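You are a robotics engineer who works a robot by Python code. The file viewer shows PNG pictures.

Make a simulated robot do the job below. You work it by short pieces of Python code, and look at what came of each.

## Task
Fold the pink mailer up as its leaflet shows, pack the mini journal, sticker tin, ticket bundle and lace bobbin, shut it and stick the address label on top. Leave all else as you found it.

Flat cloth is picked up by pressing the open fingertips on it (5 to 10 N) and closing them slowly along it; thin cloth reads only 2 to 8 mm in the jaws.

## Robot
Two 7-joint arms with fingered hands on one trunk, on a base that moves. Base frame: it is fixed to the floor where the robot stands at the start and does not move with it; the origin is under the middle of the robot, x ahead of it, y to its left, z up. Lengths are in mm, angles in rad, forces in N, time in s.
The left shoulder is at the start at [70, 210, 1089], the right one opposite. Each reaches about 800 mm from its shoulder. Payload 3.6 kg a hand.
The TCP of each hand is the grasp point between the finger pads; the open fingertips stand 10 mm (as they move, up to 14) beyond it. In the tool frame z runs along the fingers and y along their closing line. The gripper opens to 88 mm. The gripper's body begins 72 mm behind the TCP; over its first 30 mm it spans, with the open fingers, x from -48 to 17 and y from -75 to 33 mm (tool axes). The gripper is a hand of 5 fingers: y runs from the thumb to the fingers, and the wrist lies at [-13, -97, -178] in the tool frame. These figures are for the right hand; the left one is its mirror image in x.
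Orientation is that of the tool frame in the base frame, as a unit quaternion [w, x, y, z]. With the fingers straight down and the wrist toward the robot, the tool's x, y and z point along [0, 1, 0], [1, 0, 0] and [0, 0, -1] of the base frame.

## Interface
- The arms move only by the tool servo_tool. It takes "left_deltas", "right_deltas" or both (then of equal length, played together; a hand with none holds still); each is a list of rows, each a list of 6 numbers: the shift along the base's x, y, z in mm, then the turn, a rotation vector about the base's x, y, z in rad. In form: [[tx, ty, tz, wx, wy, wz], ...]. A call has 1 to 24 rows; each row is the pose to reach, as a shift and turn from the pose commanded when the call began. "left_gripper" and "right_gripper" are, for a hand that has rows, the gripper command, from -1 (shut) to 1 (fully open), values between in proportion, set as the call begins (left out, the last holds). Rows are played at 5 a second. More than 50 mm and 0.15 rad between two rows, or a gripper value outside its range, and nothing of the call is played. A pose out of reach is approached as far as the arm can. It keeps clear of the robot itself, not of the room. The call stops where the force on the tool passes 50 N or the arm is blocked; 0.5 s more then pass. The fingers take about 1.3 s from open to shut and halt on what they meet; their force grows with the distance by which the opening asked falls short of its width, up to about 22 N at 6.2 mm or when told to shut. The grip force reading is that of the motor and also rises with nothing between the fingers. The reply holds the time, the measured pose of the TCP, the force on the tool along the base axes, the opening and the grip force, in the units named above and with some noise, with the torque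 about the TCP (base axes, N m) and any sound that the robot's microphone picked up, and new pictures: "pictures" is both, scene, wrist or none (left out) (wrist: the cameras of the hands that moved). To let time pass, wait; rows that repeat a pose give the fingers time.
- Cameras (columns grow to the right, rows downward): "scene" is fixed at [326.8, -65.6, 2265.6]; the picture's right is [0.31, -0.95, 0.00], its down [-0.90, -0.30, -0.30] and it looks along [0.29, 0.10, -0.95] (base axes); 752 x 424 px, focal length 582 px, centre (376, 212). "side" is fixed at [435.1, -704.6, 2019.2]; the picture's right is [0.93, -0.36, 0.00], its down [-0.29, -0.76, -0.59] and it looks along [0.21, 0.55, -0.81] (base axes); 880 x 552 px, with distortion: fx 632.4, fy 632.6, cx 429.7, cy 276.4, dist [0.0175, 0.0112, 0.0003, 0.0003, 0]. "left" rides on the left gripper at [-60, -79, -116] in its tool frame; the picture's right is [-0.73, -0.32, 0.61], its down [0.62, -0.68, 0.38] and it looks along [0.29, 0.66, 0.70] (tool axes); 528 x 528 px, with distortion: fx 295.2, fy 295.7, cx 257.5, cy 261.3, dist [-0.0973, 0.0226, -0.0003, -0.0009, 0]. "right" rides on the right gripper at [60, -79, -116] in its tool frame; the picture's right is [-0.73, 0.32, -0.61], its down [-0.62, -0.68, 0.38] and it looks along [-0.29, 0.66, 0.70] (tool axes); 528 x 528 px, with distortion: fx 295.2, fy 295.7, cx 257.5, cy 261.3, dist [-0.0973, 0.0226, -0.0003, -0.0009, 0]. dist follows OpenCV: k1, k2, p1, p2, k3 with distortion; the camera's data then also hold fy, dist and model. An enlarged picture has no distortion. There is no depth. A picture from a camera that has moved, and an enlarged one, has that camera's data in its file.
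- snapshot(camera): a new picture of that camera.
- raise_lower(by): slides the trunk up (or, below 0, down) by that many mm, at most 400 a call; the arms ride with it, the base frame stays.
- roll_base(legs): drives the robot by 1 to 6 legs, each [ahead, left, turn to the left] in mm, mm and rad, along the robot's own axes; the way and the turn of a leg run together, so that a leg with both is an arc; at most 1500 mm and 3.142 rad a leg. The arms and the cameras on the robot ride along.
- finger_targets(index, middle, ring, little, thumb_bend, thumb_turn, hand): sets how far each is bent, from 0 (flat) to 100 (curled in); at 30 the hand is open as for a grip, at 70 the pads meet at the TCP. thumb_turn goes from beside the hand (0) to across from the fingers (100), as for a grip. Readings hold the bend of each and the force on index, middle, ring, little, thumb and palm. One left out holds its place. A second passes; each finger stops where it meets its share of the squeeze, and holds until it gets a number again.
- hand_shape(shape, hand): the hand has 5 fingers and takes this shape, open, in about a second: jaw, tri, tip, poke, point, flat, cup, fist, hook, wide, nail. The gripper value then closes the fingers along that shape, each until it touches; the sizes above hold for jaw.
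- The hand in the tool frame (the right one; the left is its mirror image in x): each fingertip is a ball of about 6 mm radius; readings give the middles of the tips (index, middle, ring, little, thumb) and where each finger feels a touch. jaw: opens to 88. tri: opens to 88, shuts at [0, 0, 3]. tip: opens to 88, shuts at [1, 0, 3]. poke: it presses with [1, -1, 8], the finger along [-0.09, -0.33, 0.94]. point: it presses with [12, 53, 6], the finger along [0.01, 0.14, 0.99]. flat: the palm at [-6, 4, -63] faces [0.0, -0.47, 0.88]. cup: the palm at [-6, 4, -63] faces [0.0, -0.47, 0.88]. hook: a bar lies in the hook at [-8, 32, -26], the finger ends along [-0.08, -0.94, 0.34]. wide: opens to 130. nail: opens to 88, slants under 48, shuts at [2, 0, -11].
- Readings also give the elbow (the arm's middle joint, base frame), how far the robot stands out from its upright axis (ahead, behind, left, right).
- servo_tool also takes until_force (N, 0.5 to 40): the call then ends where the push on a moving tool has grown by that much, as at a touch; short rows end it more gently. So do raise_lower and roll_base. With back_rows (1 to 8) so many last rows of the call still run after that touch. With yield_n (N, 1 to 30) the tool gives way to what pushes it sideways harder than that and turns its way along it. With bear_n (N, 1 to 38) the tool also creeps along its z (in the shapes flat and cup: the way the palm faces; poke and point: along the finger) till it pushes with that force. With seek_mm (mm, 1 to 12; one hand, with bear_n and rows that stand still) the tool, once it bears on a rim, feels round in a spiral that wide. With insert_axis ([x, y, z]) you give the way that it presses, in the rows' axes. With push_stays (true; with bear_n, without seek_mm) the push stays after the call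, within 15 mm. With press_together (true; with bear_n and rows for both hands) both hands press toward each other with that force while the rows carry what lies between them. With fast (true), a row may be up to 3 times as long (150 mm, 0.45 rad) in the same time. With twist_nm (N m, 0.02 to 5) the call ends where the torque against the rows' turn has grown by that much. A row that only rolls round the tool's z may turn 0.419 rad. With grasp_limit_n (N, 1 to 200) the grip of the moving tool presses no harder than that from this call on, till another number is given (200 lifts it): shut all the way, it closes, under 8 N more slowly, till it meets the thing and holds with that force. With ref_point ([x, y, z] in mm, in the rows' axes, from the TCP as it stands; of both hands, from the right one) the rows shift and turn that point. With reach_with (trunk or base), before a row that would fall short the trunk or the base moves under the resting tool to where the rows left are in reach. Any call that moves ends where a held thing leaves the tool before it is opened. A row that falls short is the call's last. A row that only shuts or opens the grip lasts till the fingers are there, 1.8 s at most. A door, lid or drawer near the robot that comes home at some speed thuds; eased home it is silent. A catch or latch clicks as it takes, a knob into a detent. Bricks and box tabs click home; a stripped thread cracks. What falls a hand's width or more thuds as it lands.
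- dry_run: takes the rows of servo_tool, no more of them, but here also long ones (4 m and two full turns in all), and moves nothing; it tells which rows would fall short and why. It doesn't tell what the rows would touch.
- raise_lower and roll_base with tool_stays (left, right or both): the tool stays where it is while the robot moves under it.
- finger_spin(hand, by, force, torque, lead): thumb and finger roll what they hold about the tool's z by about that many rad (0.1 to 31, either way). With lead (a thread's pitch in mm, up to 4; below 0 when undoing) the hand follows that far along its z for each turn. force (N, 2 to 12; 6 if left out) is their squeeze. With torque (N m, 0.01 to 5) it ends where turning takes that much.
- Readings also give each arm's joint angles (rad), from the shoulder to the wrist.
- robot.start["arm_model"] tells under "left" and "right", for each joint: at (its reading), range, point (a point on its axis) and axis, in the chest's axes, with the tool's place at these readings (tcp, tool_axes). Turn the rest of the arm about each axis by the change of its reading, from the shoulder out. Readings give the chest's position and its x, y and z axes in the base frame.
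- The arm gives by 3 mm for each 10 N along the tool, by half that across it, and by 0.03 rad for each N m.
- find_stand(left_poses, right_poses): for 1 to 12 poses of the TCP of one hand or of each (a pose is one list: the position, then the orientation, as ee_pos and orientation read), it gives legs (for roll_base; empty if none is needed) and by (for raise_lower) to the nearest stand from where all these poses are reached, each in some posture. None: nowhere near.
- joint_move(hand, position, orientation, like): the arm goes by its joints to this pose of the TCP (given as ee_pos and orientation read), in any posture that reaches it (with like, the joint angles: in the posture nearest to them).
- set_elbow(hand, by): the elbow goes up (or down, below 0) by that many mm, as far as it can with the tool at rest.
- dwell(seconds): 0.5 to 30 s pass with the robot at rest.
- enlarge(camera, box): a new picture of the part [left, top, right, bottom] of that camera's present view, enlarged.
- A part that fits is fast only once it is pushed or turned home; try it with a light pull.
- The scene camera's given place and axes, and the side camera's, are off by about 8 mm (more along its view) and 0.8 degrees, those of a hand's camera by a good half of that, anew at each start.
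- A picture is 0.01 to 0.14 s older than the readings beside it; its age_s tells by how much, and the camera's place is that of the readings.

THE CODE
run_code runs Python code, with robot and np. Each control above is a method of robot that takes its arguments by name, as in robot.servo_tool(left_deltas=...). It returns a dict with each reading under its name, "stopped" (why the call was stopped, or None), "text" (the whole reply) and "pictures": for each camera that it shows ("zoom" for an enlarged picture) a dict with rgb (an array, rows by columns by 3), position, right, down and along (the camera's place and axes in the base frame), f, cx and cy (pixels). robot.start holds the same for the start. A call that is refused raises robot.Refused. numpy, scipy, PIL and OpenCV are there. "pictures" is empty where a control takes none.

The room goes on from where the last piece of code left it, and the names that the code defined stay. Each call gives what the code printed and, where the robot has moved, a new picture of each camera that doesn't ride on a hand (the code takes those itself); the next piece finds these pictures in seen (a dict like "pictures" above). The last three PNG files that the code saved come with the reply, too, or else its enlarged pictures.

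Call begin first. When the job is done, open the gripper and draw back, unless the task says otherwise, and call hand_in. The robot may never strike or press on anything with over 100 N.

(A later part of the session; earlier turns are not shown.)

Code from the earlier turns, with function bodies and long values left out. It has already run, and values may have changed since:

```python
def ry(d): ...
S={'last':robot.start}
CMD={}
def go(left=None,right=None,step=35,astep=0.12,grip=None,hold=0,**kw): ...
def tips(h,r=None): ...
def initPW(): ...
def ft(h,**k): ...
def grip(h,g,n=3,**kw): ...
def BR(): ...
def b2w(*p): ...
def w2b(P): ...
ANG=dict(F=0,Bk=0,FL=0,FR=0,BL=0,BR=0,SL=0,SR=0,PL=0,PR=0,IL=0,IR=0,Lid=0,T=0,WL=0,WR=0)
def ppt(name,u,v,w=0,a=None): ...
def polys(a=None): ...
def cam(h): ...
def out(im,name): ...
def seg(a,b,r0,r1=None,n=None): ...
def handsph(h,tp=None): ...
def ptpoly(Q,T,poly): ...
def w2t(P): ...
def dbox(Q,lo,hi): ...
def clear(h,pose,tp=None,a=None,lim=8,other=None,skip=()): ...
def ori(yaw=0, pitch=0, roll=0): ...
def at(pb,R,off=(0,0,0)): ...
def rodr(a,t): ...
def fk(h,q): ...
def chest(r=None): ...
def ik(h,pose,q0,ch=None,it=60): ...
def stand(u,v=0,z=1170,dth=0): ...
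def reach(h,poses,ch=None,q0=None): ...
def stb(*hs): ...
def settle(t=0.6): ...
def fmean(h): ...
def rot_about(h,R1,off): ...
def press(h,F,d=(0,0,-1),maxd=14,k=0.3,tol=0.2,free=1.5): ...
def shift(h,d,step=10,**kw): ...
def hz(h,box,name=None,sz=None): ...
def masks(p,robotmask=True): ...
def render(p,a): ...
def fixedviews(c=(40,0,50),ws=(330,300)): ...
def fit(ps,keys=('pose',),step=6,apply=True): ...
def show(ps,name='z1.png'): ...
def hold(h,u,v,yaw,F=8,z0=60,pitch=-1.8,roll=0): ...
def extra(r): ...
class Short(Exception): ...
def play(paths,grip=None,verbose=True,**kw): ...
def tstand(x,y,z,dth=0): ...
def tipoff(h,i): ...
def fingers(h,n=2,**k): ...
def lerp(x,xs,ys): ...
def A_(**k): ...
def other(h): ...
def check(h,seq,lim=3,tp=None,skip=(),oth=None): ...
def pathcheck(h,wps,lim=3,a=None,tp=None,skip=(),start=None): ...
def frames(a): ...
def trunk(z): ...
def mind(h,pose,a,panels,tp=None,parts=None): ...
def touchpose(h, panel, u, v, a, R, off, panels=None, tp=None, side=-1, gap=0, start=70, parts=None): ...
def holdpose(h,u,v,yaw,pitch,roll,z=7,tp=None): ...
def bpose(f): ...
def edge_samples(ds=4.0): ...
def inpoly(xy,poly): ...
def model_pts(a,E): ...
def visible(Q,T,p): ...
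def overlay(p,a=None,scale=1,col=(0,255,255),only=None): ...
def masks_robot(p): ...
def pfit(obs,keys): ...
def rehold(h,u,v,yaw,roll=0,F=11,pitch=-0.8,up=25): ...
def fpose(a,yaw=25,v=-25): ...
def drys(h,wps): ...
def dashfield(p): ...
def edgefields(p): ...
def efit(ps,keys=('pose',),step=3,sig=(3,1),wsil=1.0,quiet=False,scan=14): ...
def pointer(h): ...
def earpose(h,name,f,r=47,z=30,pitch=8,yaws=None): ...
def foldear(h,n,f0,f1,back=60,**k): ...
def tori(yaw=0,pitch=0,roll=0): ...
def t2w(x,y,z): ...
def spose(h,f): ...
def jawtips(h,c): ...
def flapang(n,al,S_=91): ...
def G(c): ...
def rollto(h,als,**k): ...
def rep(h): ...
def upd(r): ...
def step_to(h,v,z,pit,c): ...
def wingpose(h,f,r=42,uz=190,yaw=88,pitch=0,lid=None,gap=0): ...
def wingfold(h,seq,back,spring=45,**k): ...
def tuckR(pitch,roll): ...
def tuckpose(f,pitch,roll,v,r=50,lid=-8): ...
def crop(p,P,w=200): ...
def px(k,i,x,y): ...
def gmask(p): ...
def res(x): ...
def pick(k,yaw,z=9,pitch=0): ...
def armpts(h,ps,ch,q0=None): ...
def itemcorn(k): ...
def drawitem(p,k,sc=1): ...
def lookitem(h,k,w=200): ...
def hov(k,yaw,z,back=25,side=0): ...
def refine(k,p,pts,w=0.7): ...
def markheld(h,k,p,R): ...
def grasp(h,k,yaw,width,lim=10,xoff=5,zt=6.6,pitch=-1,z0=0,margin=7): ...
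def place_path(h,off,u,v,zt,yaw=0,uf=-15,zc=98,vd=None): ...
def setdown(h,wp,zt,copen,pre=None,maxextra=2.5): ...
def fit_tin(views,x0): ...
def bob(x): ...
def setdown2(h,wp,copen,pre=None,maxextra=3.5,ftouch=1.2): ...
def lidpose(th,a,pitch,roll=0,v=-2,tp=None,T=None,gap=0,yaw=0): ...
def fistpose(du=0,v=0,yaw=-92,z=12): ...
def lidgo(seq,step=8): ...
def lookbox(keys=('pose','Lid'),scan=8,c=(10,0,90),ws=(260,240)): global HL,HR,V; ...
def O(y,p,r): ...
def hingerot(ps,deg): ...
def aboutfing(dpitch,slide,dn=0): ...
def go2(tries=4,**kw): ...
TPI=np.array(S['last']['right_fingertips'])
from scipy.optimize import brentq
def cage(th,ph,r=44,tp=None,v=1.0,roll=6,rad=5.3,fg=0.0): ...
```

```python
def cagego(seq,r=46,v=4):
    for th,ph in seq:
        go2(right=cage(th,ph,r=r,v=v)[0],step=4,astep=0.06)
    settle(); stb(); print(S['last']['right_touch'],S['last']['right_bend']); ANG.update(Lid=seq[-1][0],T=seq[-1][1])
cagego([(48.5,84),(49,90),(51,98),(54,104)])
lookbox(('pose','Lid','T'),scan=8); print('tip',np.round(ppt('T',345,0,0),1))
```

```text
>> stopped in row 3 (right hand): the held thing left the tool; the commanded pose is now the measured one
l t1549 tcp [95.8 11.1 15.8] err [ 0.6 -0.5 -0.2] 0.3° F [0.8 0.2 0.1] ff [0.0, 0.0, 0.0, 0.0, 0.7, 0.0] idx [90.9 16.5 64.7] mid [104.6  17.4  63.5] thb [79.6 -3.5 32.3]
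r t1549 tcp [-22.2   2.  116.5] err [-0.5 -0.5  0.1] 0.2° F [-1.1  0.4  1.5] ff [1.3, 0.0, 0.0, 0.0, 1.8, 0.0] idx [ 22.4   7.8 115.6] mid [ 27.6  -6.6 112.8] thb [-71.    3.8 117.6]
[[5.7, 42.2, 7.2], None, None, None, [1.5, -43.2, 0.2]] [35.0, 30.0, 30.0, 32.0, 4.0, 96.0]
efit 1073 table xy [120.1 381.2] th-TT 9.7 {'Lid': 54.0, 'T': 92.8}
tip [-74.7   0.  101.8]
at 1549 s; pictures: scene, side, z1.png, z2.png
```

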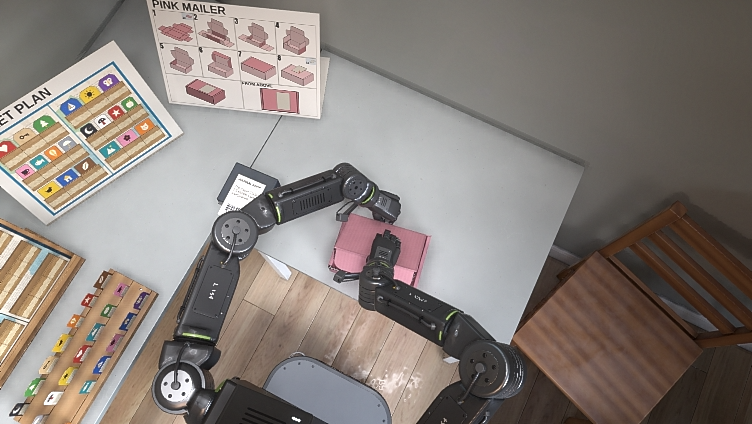

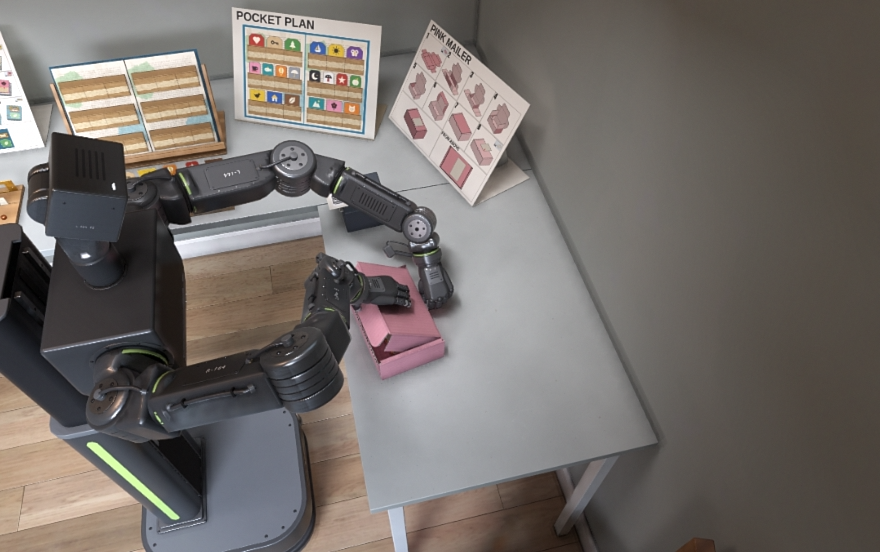

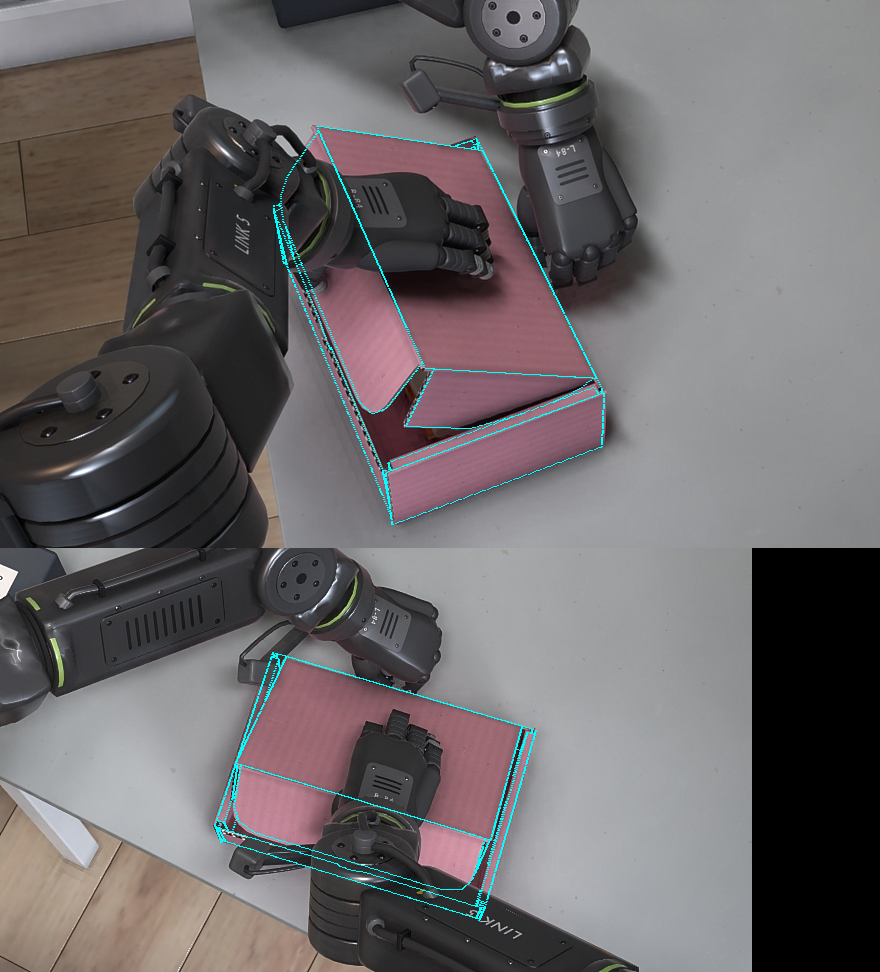

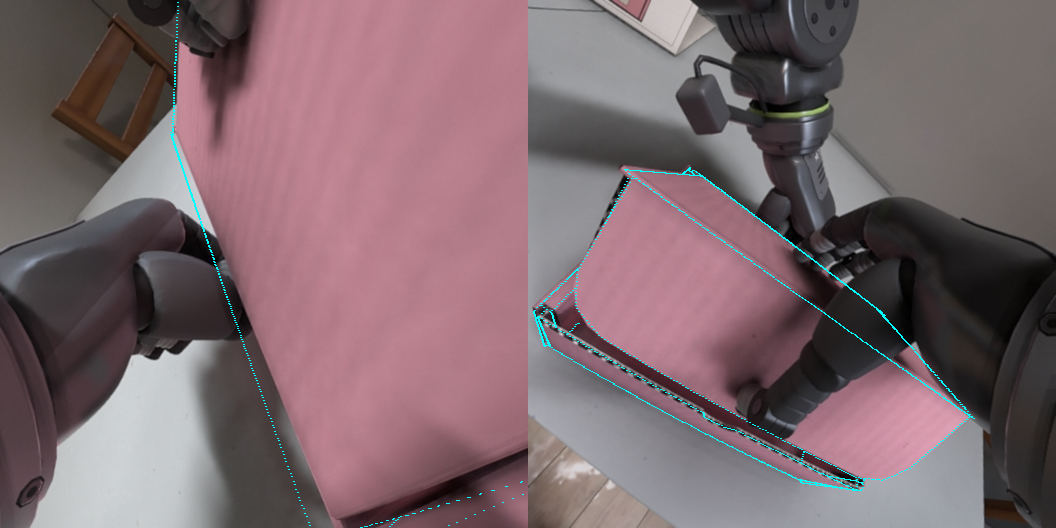

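```python
print(S['last']['right_fingertips'])
try: grip('right',G(46),n=4)
except Short as e: print(e)
settle(); print(S['last']['right_fingertips'],S['last']['right_bend'],S['last']['right_touch']); stb()
lookbox(('pose','Lid','T'),scan=6); print('tip',np.round(ppt('T',345,0,0),1))
TPI=np.array(S['last']['right_fingertips'])
T_=frames(ANG)['T']; print('thumb in flap frame',np.round(np.linalg.inv(T_)@np.r_[w2b(tips('right')[4]),1],1))
```

```text
[[5.4, 44.6, 2.6], [-9.2, 49.7, 4.0], [-22.6, 51.6, 0.4], [-35.7, 48.2, -17.2], [2.1, -48.7, -2.1]]
[[5.4, 46.6, 3.4], [-9.5, 46.7, 2.7], [-22.4, 46.4, -0.4], [-35.1, 45.1, -14.6], [1.3, -45.2, 1.7]] [33.0, 33.0, 34.0, 35.0, 38.0, 97.0] [None, [-8.9, 44.1, 6.6], None, None, [1.1, -40.7, 4.5]]
l t1552 tcp [92.9 11.3 15.8] err [ 0.6 -0.5 -0.2] 0.3° F [ 0.7 -0.1  0.1] ff [0.0, 0.0, 0.0, 0.0, 0.5, 0.1] idx [88.  16.8 64.7] mid [101.7  17.5  63.5] thb [76.5 -3.1 32.3]
r t1552 tcp [-25.3   3.8 116.4] err [-0.5 -0.3 -0. ] 0.2° F [-1.4  0.5  1.3] ff [0.1, 1.3, 0.0, 0.1, 2.1, 0.0] idx [ 21.4   9.  114.8] mid [ 21.4  -5.8 113.9] thb [-70.4   5.7 113.7]
efit 1053 table xy [120.1 381.2] th-TT 9.7 {'Lid': 54.0, 'T': 99.5}
tip [-68.2   0.   97.9]
thumb in flap frame [332.    5.7  -8.5   1. ]
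at 1552 s; pictures: scene, side, z1.png, z2.png
```

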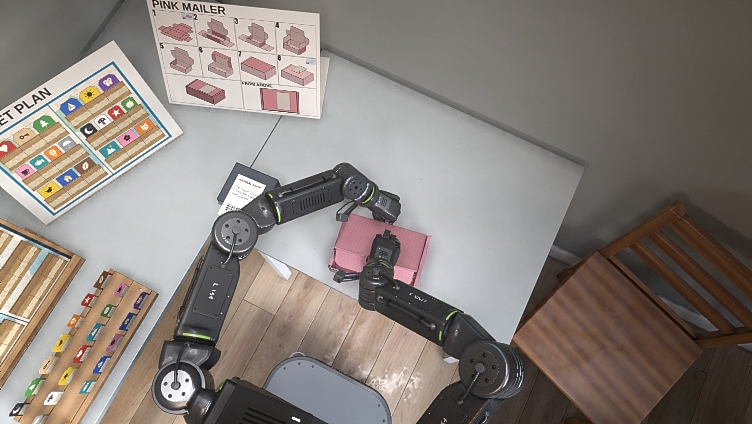

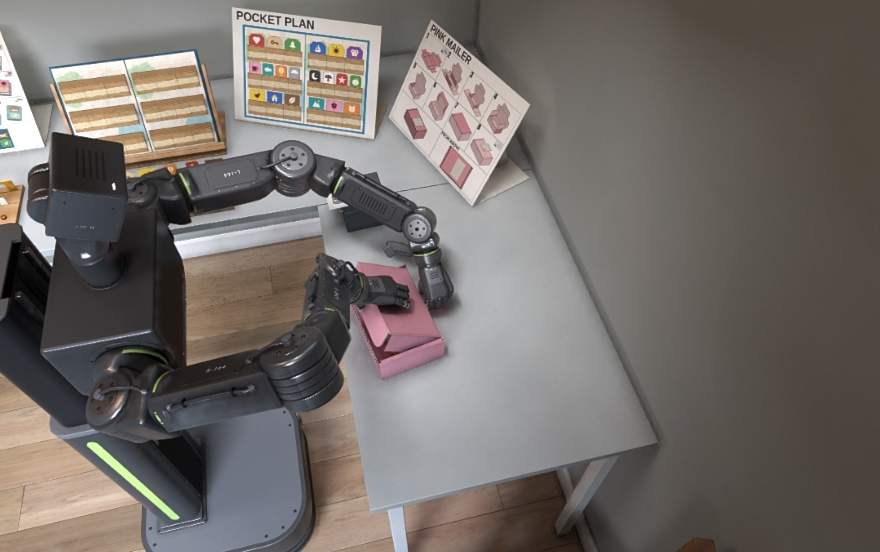

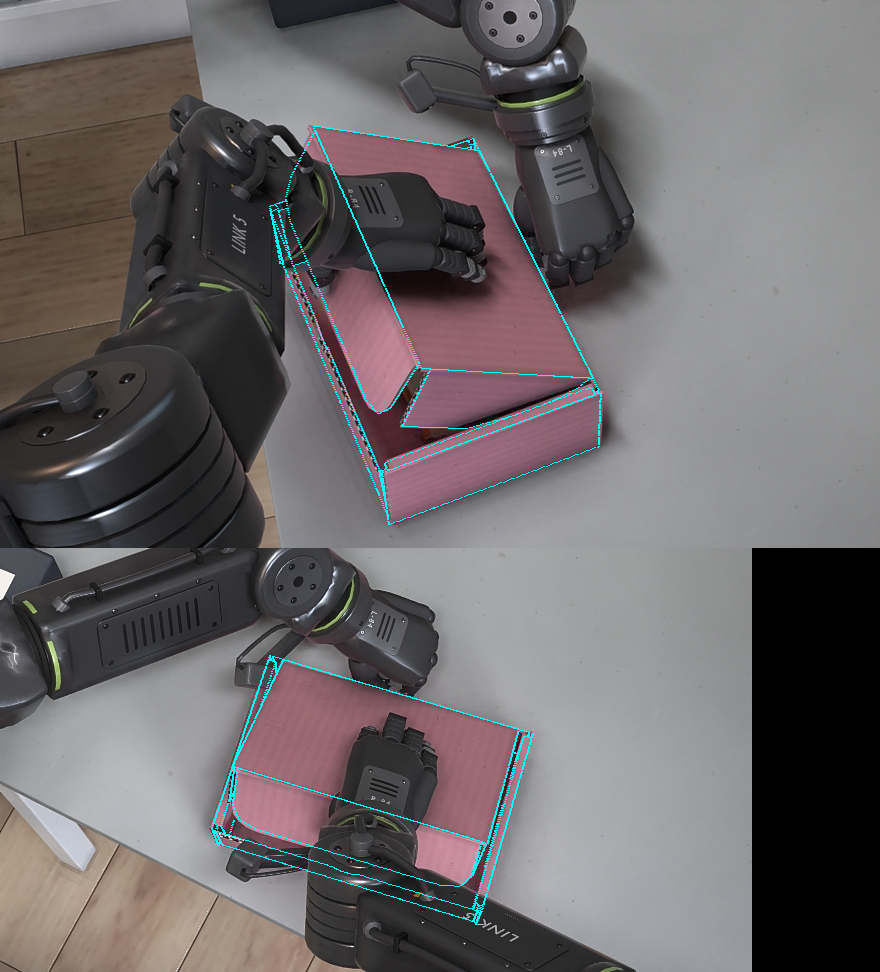

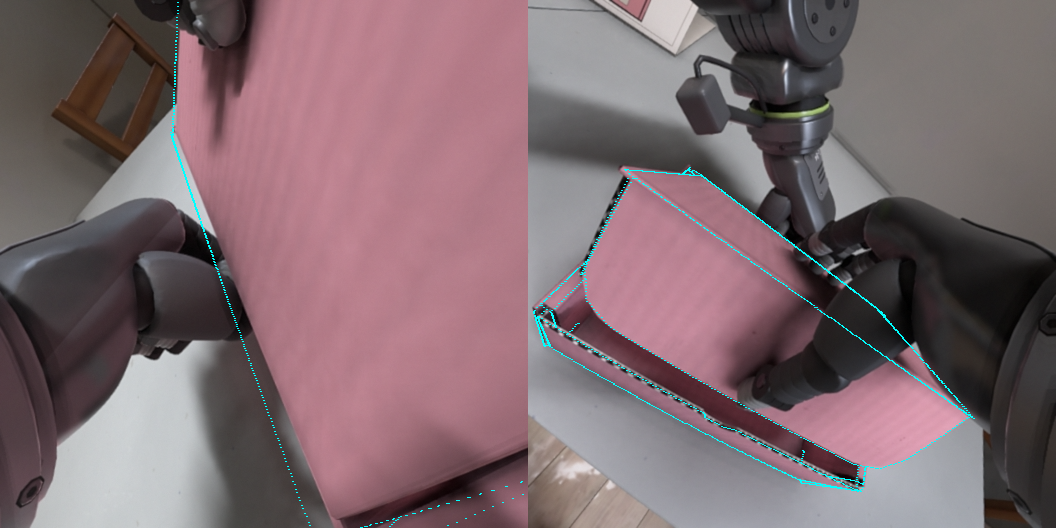

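```python
def cagerel(seq,r=51,dv=0):
    p0,R0=CMD['right']; c0=cage(ANG['Lid'],ANG['T'],r=r,rad=8)[0]
    for i,(th,ph) in enumerate(seq):
        c1=cage(th,ph,r=r,rad=8)[0]
        go2(right=(p0+c1[0]-c0[0]+BR()@[0,dv*(i+1)/len(seq),0],c1[1]@c0[1].T@R0),step=3,astep=0.05)
    settle(); stb(); print(S['last']['right_touch']); ANG.update(Lid=seq[-1][0],T=seq[-1][1])
cagerel([(56,103),(58.5,105),(61,105.5)],dv=-4)
lookbox(('pose','Lid','T'),scan=6); print('tip',np.round(ppt('T',345,0,0),1))
hz('right',[0,220,300,520],'z3.png')
```

```text
l t1556 tcp [92.8 11.1 15.8] err [ 0.6 -0.7 -0.2] 0.3° F [ 1.2 -0.7 -0.2] ff [0.1, 0.1, 0.0, 0.1, 1.2, 0.0] idx [88.  16.6 64.7] mid [101.7  17.3  63.5] thb [76.4 -3.2 32.9]
r t1556 tcp [-26.1  -0.1 102.9] err [-1.1 -0.2  1.3] 0.3° F [-2.2  1.8  3.4] ff [0.1, 2.4, 0.1, 0.0, 2.7, 0.0] idx [ 20.4   5.  107. ] mid [ 19.7  -9.6 105.9] thb [-66.3   3.6  95.2]
[None, [-10.1, 43.6, 7.3], None, None, [2.3, -36.8, 3.9]]
efit 1185 table xy [120.7 379.8] th-TT 10.2 {'Lid': 60.2, 'T': 108.8}
tip [-60.5   0.   79.5]
at 1556 s; pictures: scene, side, z1.png, z2.png, z3.png
```

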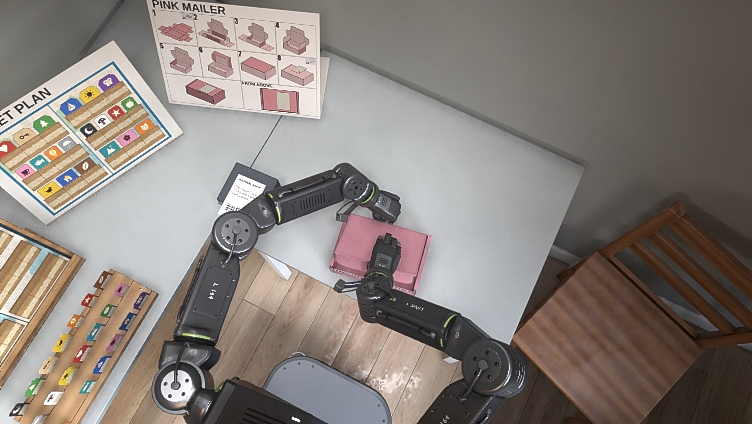

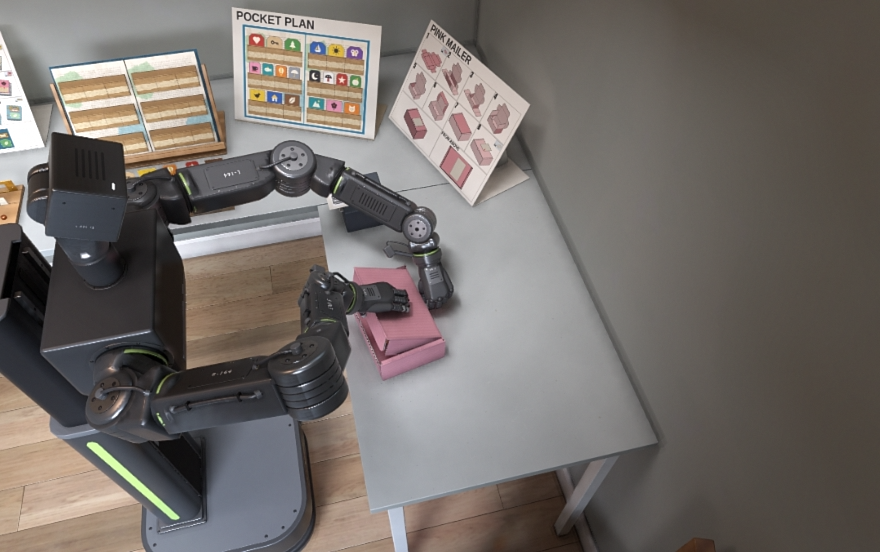

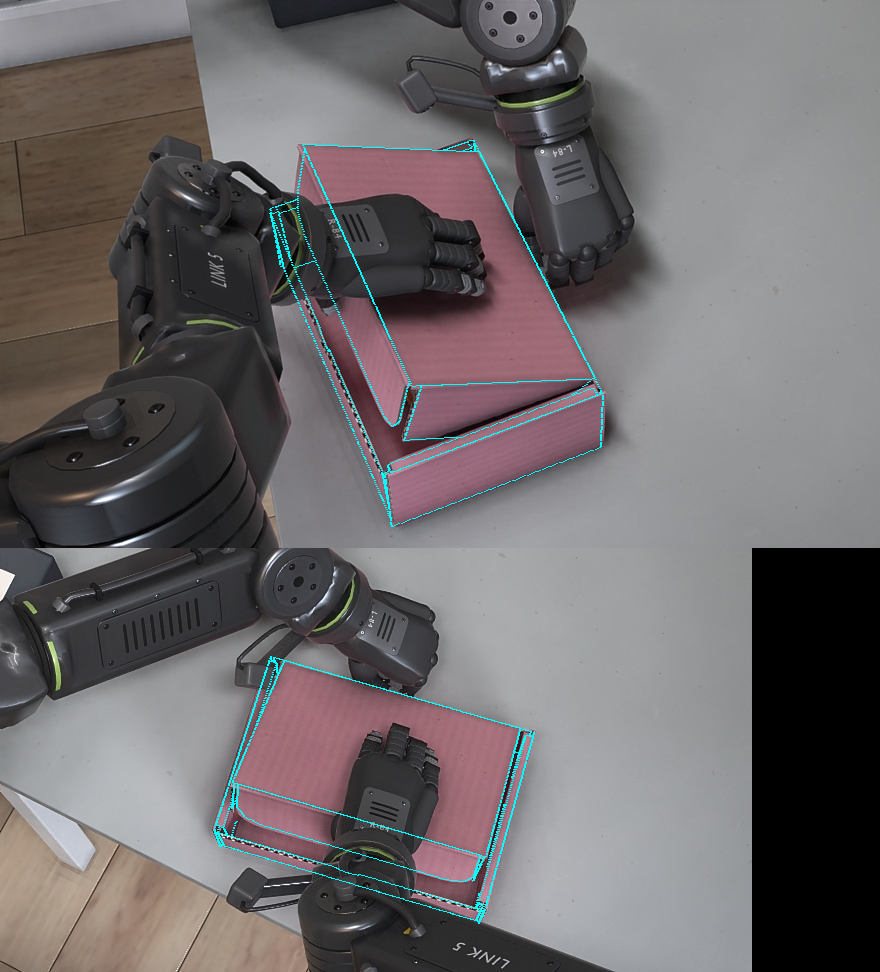

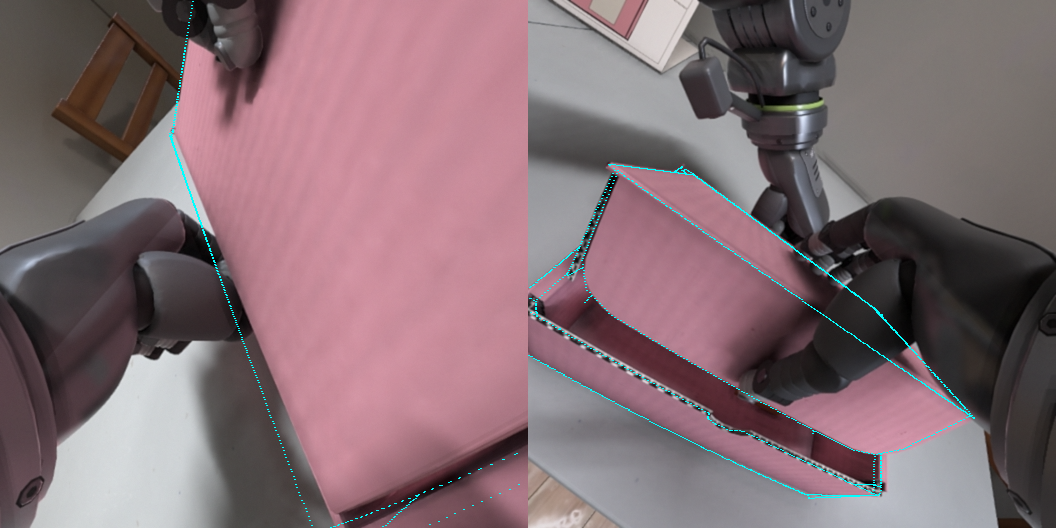

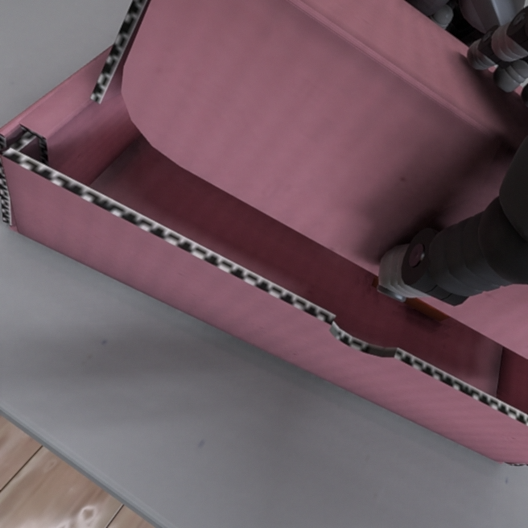

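```python
cagerel([(63,107.5),(66,106),(68.5,105)],dv=-1.5)
lookbox(('pose','Lid','T'),scan=6); print('tip',np.round(ppt('T',345,0,0),1))
hz('right',[0,220,300,520],'z3.png')
```

```text
l t1559 tcp [92.5 11.9 15.8] err [ 0.5 -0.6 -0.2] 0.3° F [ 0.3 -0.4 -0. ] ff [0.1, 0.1, 0.1, 0.1, 0.1, 0.1] idx [87.7 17.5 64.7] mid [101.4  18.1  63.5] thb [76.1 -2.1 32.5]
r t1559 tcp [-33.7   0.9  90.3] err [-1.2  0.6  1.4] 0.4° F [0.1 0.6 2.4] ff [0.1, 3.3, 0.0, 0.1, 2.1, 0.0] idx [ 11.7   5.9 101.5] mid [11.5 -8.5 99.8] thb [-70.6   4.2  76.5]
[None, [-9.9, 43.6, 7.2], None, None, [1.3, -36.2, 4.3]]
efit 1307 table xy [119.9 380.1] th-TT 10.5 {'Lid': 68.5, 'T': 108.5}
tip [-60.6   0.   60.3]
at 1562 s; pictures: scene, side, z1.png, z2.png, z3.png
```

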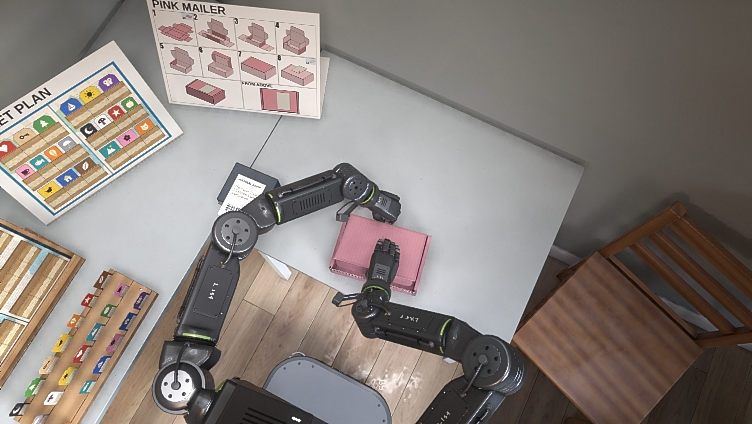

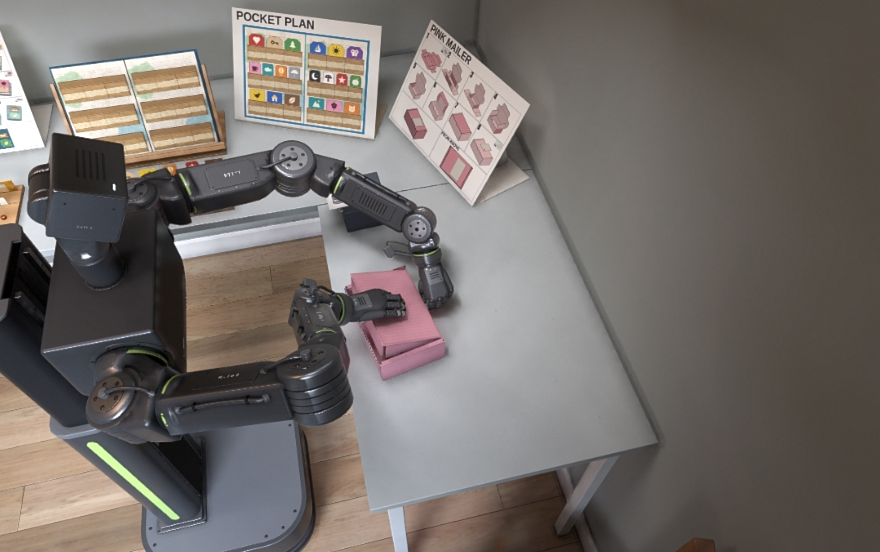

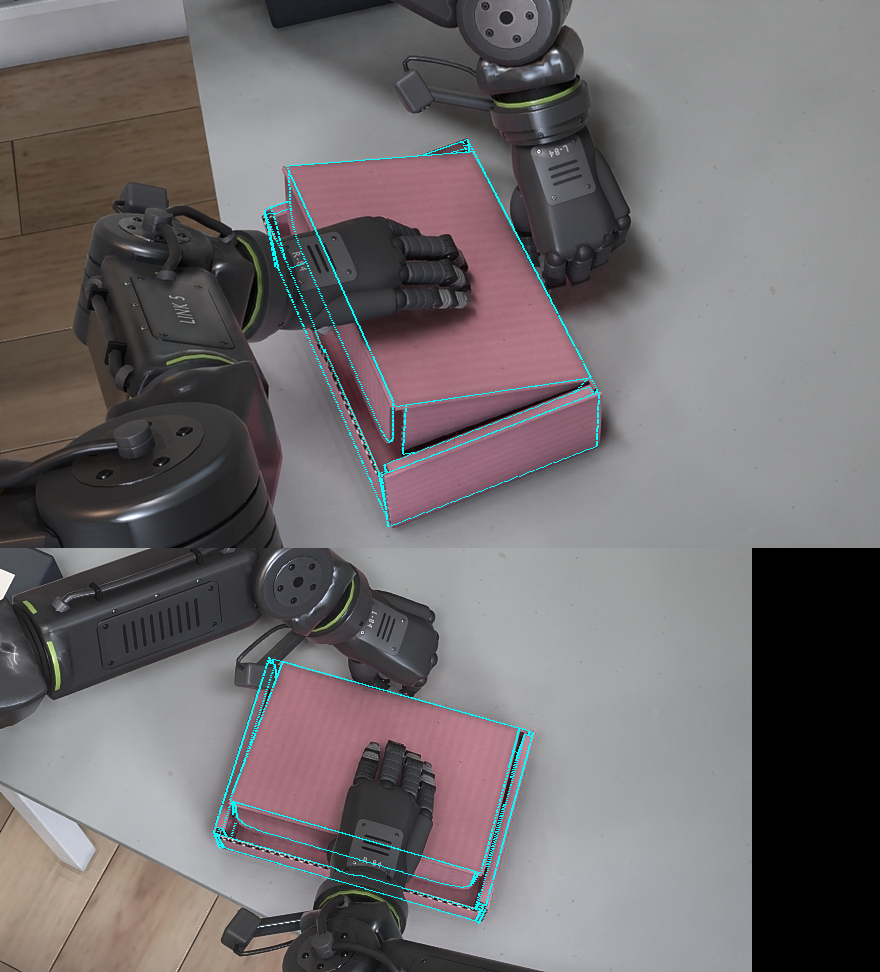

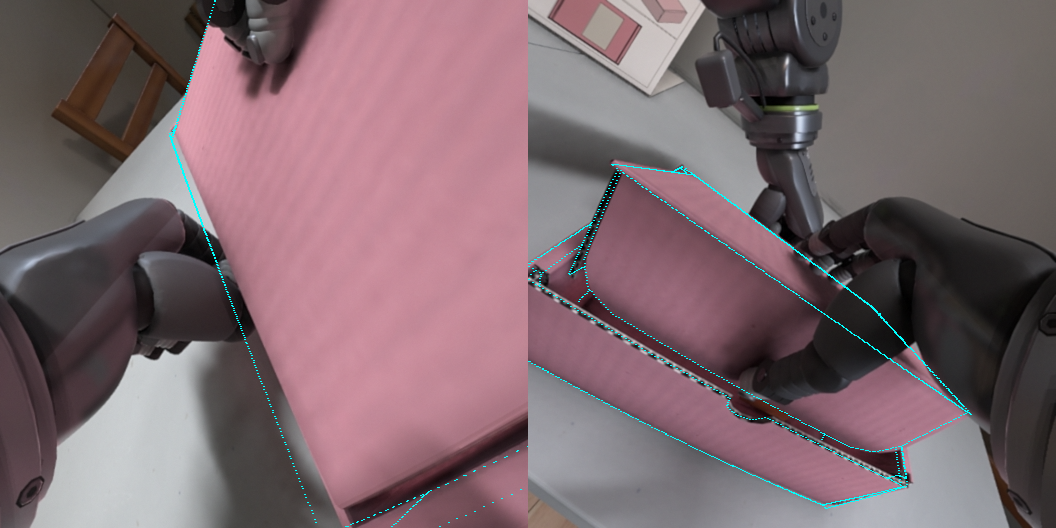

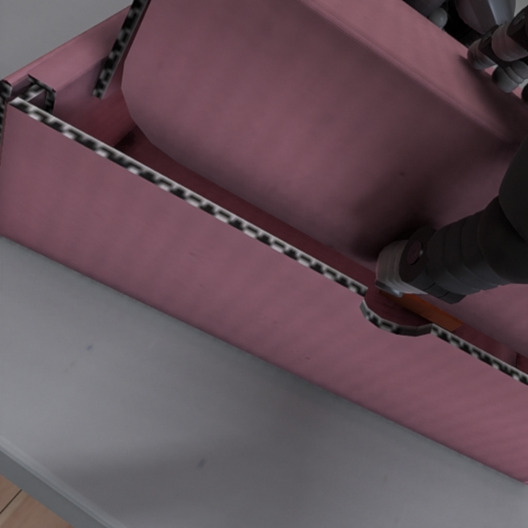

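```python
shift('right',(0,0,-0.8)); ft('right',thumb_bend=14); settle(); stb(); print(S['last']['right_touch'],S['last']['right_fingertips'])
tp=np.array(S['last']['right_fingertips']); p,R=CMD['right']; off=tp[1]; Fm=w2b(p+R@off)
def lidpush(d):
    Hp=np.array([71.5,0,70]); q=Hp+ry(-d)@(Fm-Hp); return (b2w(q)-R@off,R)
print(drys('right',[lidpush(d) for d in (5,12,24)]),clear('right',lidpush(22),a=A_(Lid=90,T=90),lim=6))
for d in (4,8,12):
    go2(right=lidpush(d),step=2.5); settle(); stb('right')
    if np.linalg.norm(fmean('right'))>12: print('high'); break
ANG.update(Lid=68.5+d,T=97); lookbox(('pose','Lid'),scan=6); hz('right',[0,220,300,520],'z3.png')
```

```text
l t1566 tcp [93.4 11.  15.8] err [ 0.6 -0.6 -0.2] 0.3° F [ 0.2  0.1 -0.1] ff [0.0, 0.1, 0.0, 0.1, 0.0, 0.0] idx [88.6 16.5 64.7] mid [102.4  17.   63.5] thb [76.9 -3.  32.5]
r t1566 tcp [-32.5   1.2  89. ] err [-0.8  1.1  0.9] 0.2° F [0.2 0.4 1.3] ff [0.0, 0.9, 0.0, 0.1, 0.0, 0.0] idx [ 13.    5.7 100. ] mid [12.2 -8.1 97.9] thb [-95.5   2.7  75.1]
[None, [-9.2, 42.8, 7.1], None, None, None] [[5.4, 46.6, 3.4], [-8.6, 45.6, 3.7], [-23.2, 46.5, -0.7], [-35.1, 45.1, -14.6], [0.3, -64.3, -5.1]]
every row is in reach {'index-Lid': -3.5, 'middle-Lid': -5.6, 'ring-Lid': -2.7}
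r t1567 tcp [-33.8  -0.7  85.2] err [-0.4 -0.8  1.3] 0.4° F [0.1 0.5 3.9] ff [0.6, 2.4, 0.7, 0.1, 0.0, 0.1] idx [12.2  3.9 96.5] mid [12.7 -9.7 95.9] thb [-96.7   0.5  71. ]
r t1569 tcp [-34.3   0.   81.6] err [ 0.6 -0.1  1.9] 0.4° F [-0.4 -0.4  3.9] ff [0.5, 2.9, 0.5, 0.0, 0.1, 0.0] idx [11.8  4.5 92.9] mid [12.6 -9.9 92.4] thb [-97.2   1.5  67.4]
r t1570 tcp [-35.3  -1.1  78.6] err [ 0.7 -1.3  3.3] 0.4° F [0.4 0.2 3.7] ff [0.3, 3.1, 0.3, 0.0, 0.1, 0.0] idx [10.7  3.5 89.9] mid [11.1 -9.4 89.5] thb [-98.3   0.1  64.4]
efit 1352 table xy [119.8 379.3] th-TT 10.5 {'Lid': 79.0}
at 1570 s; pictures: scene, side, z1.png, z2.png, z3.png
```

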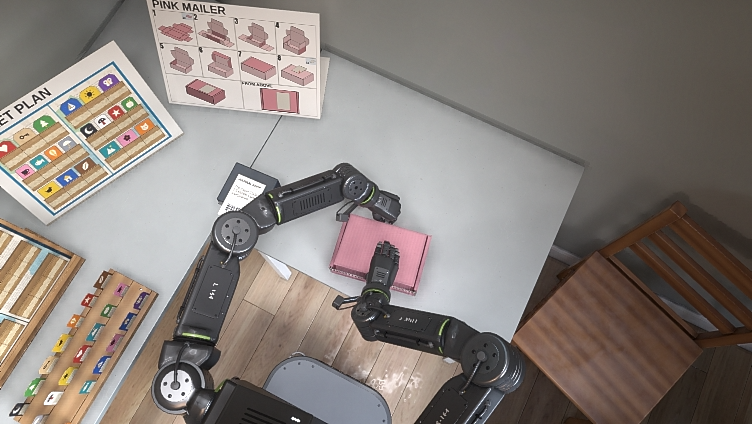

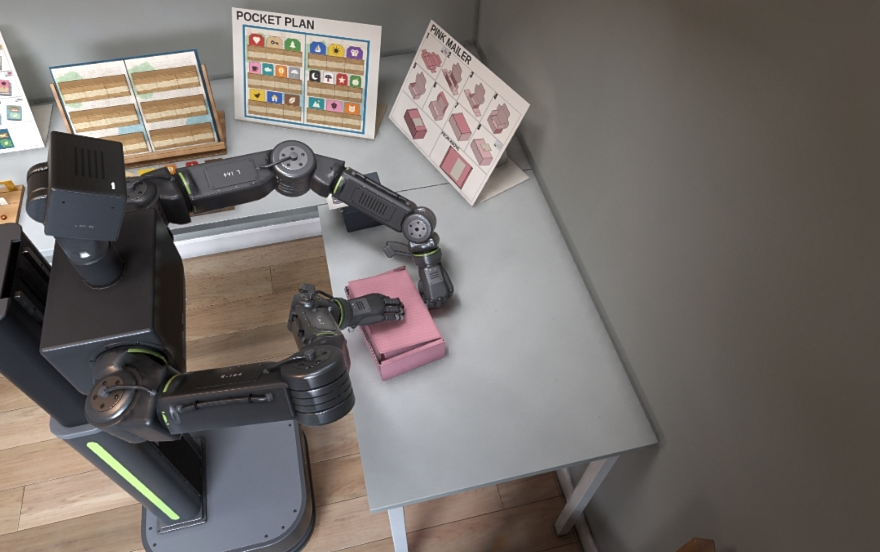

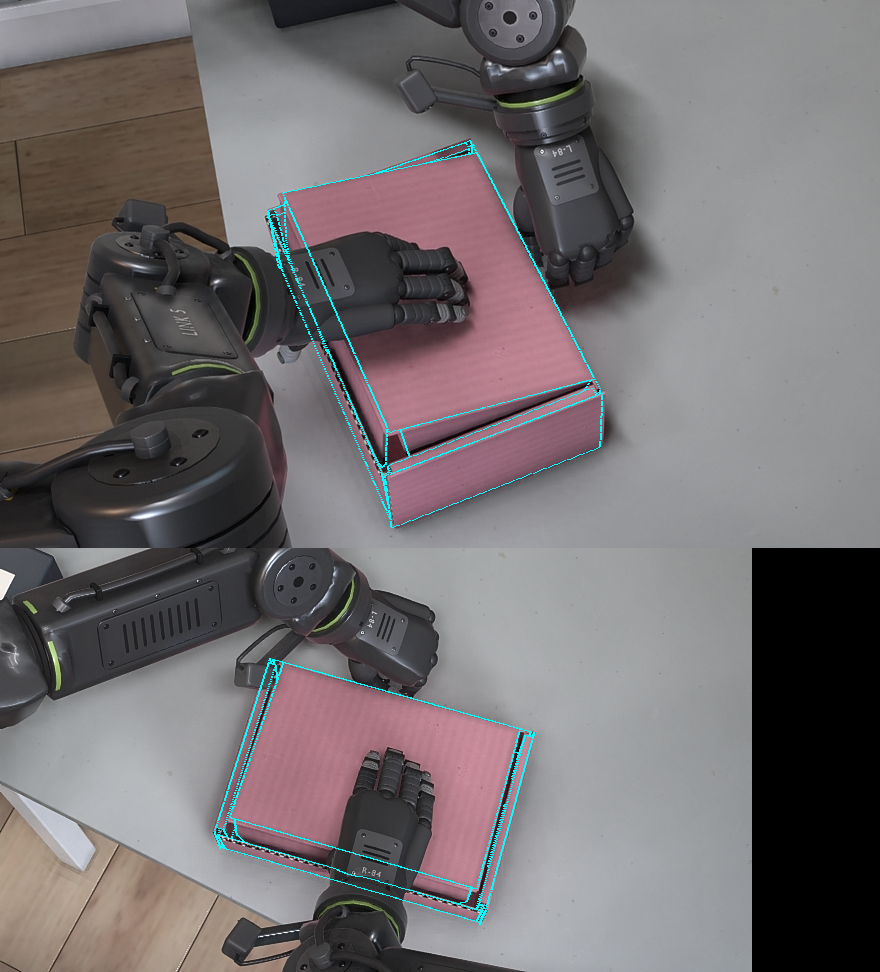

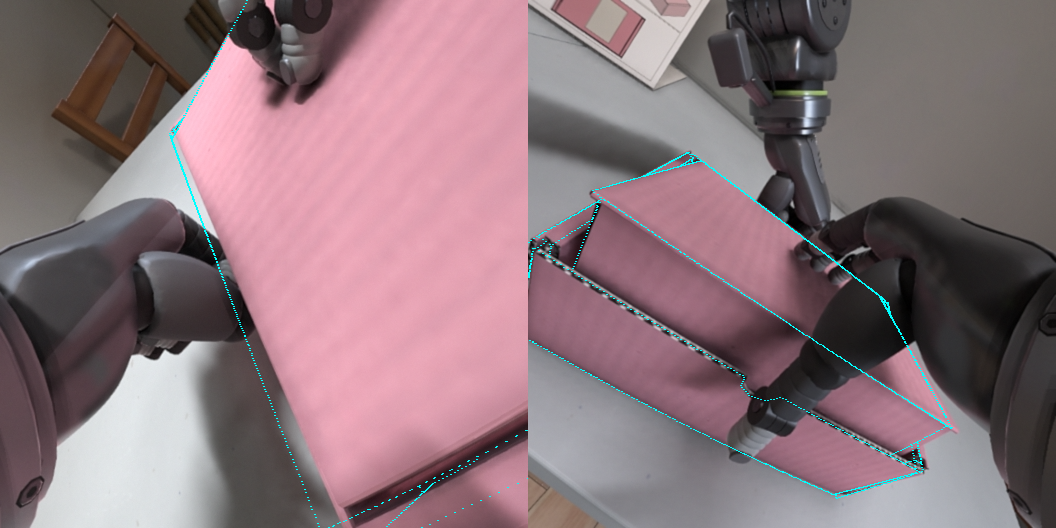

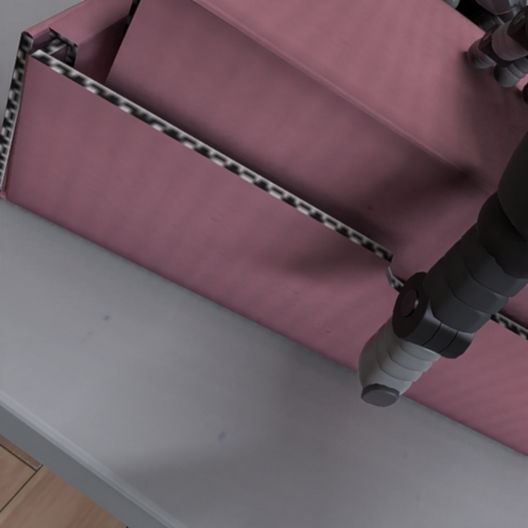

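```python
for d in (15,18,20,22,23.5,25,26.5):
    go2(right=lidpush(d),step=2.5); settle(); stb('right')
    if np.linalg.norm(fmean('right'))>9: print('firm'); break
ANG.update(Lid=89,T=91); lookbox(('pose','Lid'),scan=6); hz('right',[0,150,300,450],'z3.png')
```

```text
r t1571 tcp [-37.6   0.6  73.7] err [-0.9  0.5  1.7] 0.4° F [0.6 0.6 3.1] ff [0.1, 3.0, 0.1, 0.0, 0.1, 0.1] idx [ 8.4  5.3 85. ] mid [ 8.9 -7.7 84.6] thb [-100.5    1.9   59.5]
r t1573 tcp [-37.7   0.3  70.1] err [-0.6  0.2  1.4] 0.4° F [0.6 0.6 3.2] ff [0.1, 2.7, 0.1, 0.0, 0.0, 0.1] idx [ 8.3  5.  81.4] mid [10.4 -8.4 81.6] thb [-100.6    1.6   55.9]
r t1574 tcp [-39.4   0.2  67.2] err [-2.1  0.1  0.7] 0.4° F [0.1 0.1 3. ] ff [0.0, 2.7, 0.0, 0.1, 0.1, 0.0] idx [ 5.4  4.4 78.7] mid [ 8.7 -8.5 78.7] thb [-102.3    1.5   53. ]
r t1575 tcp [-38.4  -0.1  64.8] err [-0.9 -0.3  0.6] 0.4° F [0.  0.4 2.8] ff [0.0, 2.9, 0.0, 0.0, 0.1, 0.1] idx [ 6.4  4.1 76.3] mid [ 9.7 -8.9 76.3] thb [-101.4    1.1   50.6]
r t1576 tcp [-38.2   0.3  64.9] err [-0.7  0.1  2.4] 0.4° F [ 0.3 -0.5  3.4] ff [0.0, 3.4, 0.1, 0.0, 0.0, 0.0] idx [ 6.6  4.4 76.5] mid [ 9.4 -9.9 75.5] thb [-101.1    1.6   50.7]
r t1577 tcp [-39.3   1.   63. ] err [-1.7  0.9  2.1] 0.7° F [-0.9  0.1  5.6] ff [0.0, 5.3, 0.0, 0.0, 0.0, 0.1] idx [ 5.4  5.1 74.8] mid [ 8.3 -9.1 73.9] thb [-102.1    2.4   48.4]
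r t1578 tcp [-38.4   1.4  62.1] err [-0.8  1.2  2.9] 1.1° F [-2.6 -0.1  8.9] ff [0.4, 8.8, 0.2, 0.0, 0.1, 0.1] idx [ 6.3  5.3 74.1] mid [ 8.8 -9.2 74.2] thb [-101.1    2.9   47.2]
firm
efit 43 table xy [120.1 378.8] th-TT 10.8 {'Lid': 93.5}
at 1578 s; pictures: scene, side, z1.png, z2.png, z3.png
```

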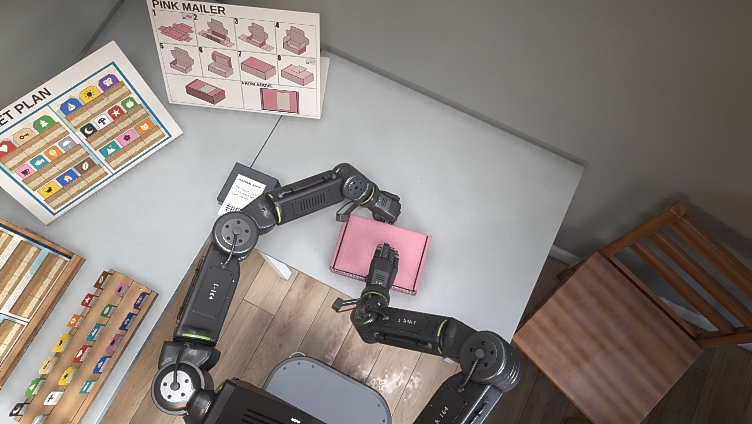

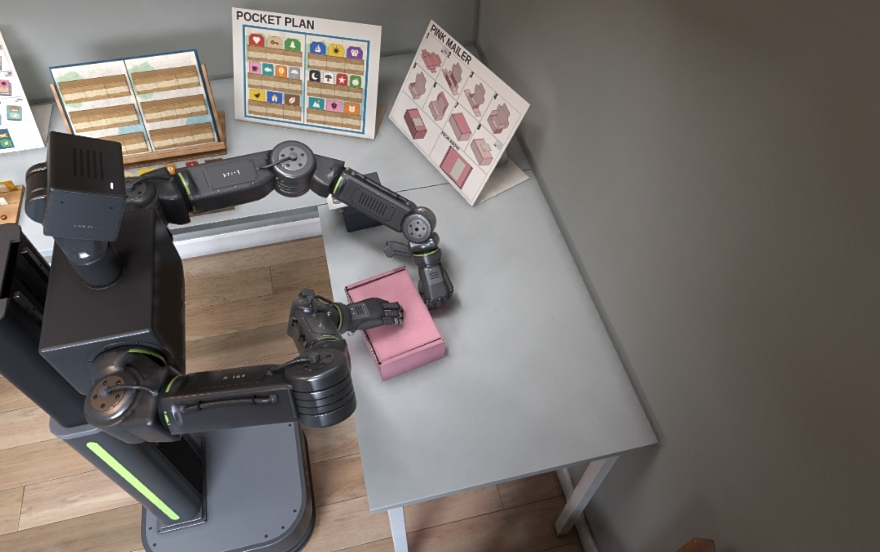

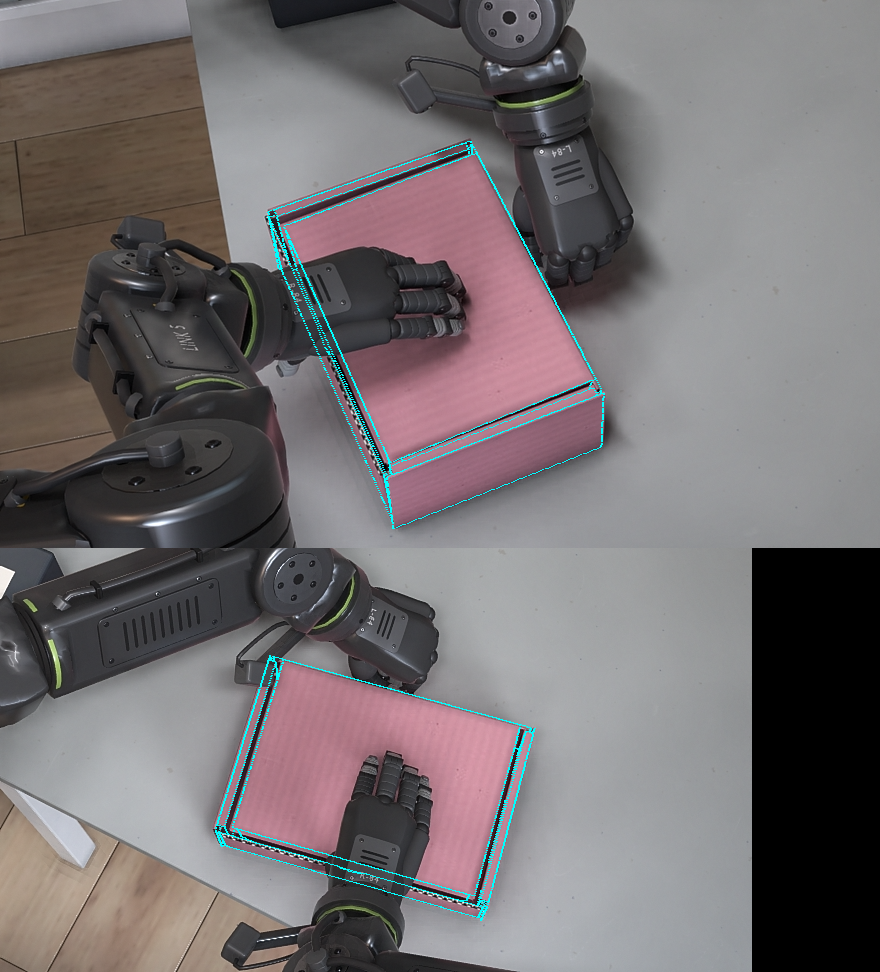

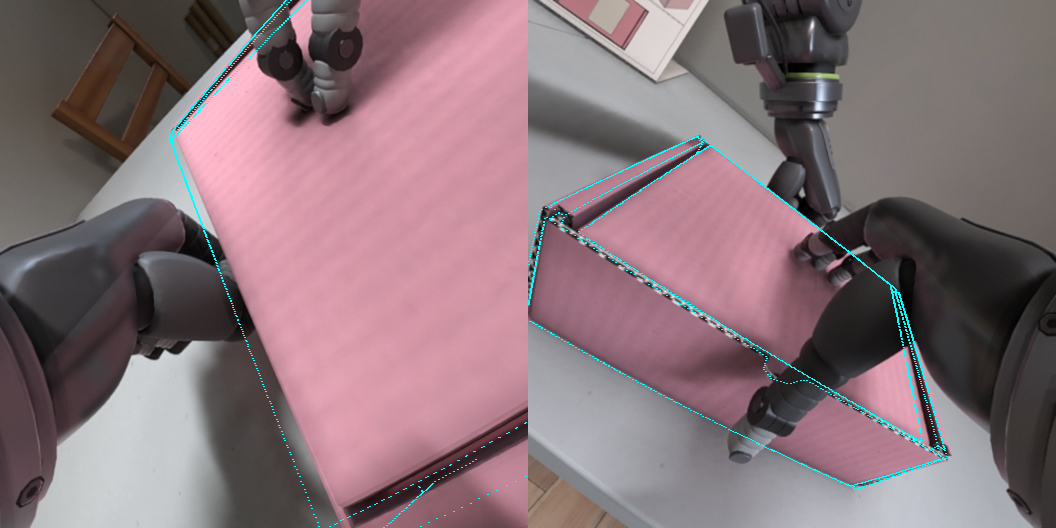

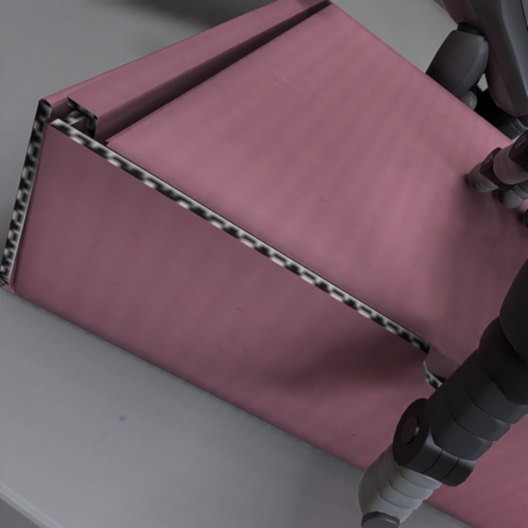

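```python
settle(2.0)
for i in range(8):
    p,R=CMD['right']; go2(right=(p+[0,0,2],R)); r=settle(0.8); print(np.round(w2b(tips('right')[1]),1),np.round(fmean('right')[2],1),r['right_finger forces'])
    if max(r['right_finger forces'])<0.2 and i>1: break
ANG.update(Lid=90); lookbox(('pose','Lid'),scan=6); hz('right',[0,150,300,450],'z3.png')
```

```text
[ 8.7 -7.9 75.7] 5.9 [0.0, 5.8, 0.0, 0.0, 0.0, 0.0]
[ 8.2 -7.3 75.2] 3.4 [0.0, 3.3, 0.0, 0.0, 0.0, 0.0]
[ 7.1 -8.2 75.6] 0.8 [0.1, 0.6, 0.0, 0.1, 0.0, 0.1]
[ 7.  -9.7 76.9] -0.1 [0.1, 0.1, 0.0, 0.0, 0.0, 0.0]
efit 83 table xy [120.  379.3] th-TT 10.7 {'Lid': 93.5}
at 1586 s; pictures: scene, side, z1.png, z2.png, z3.png
```

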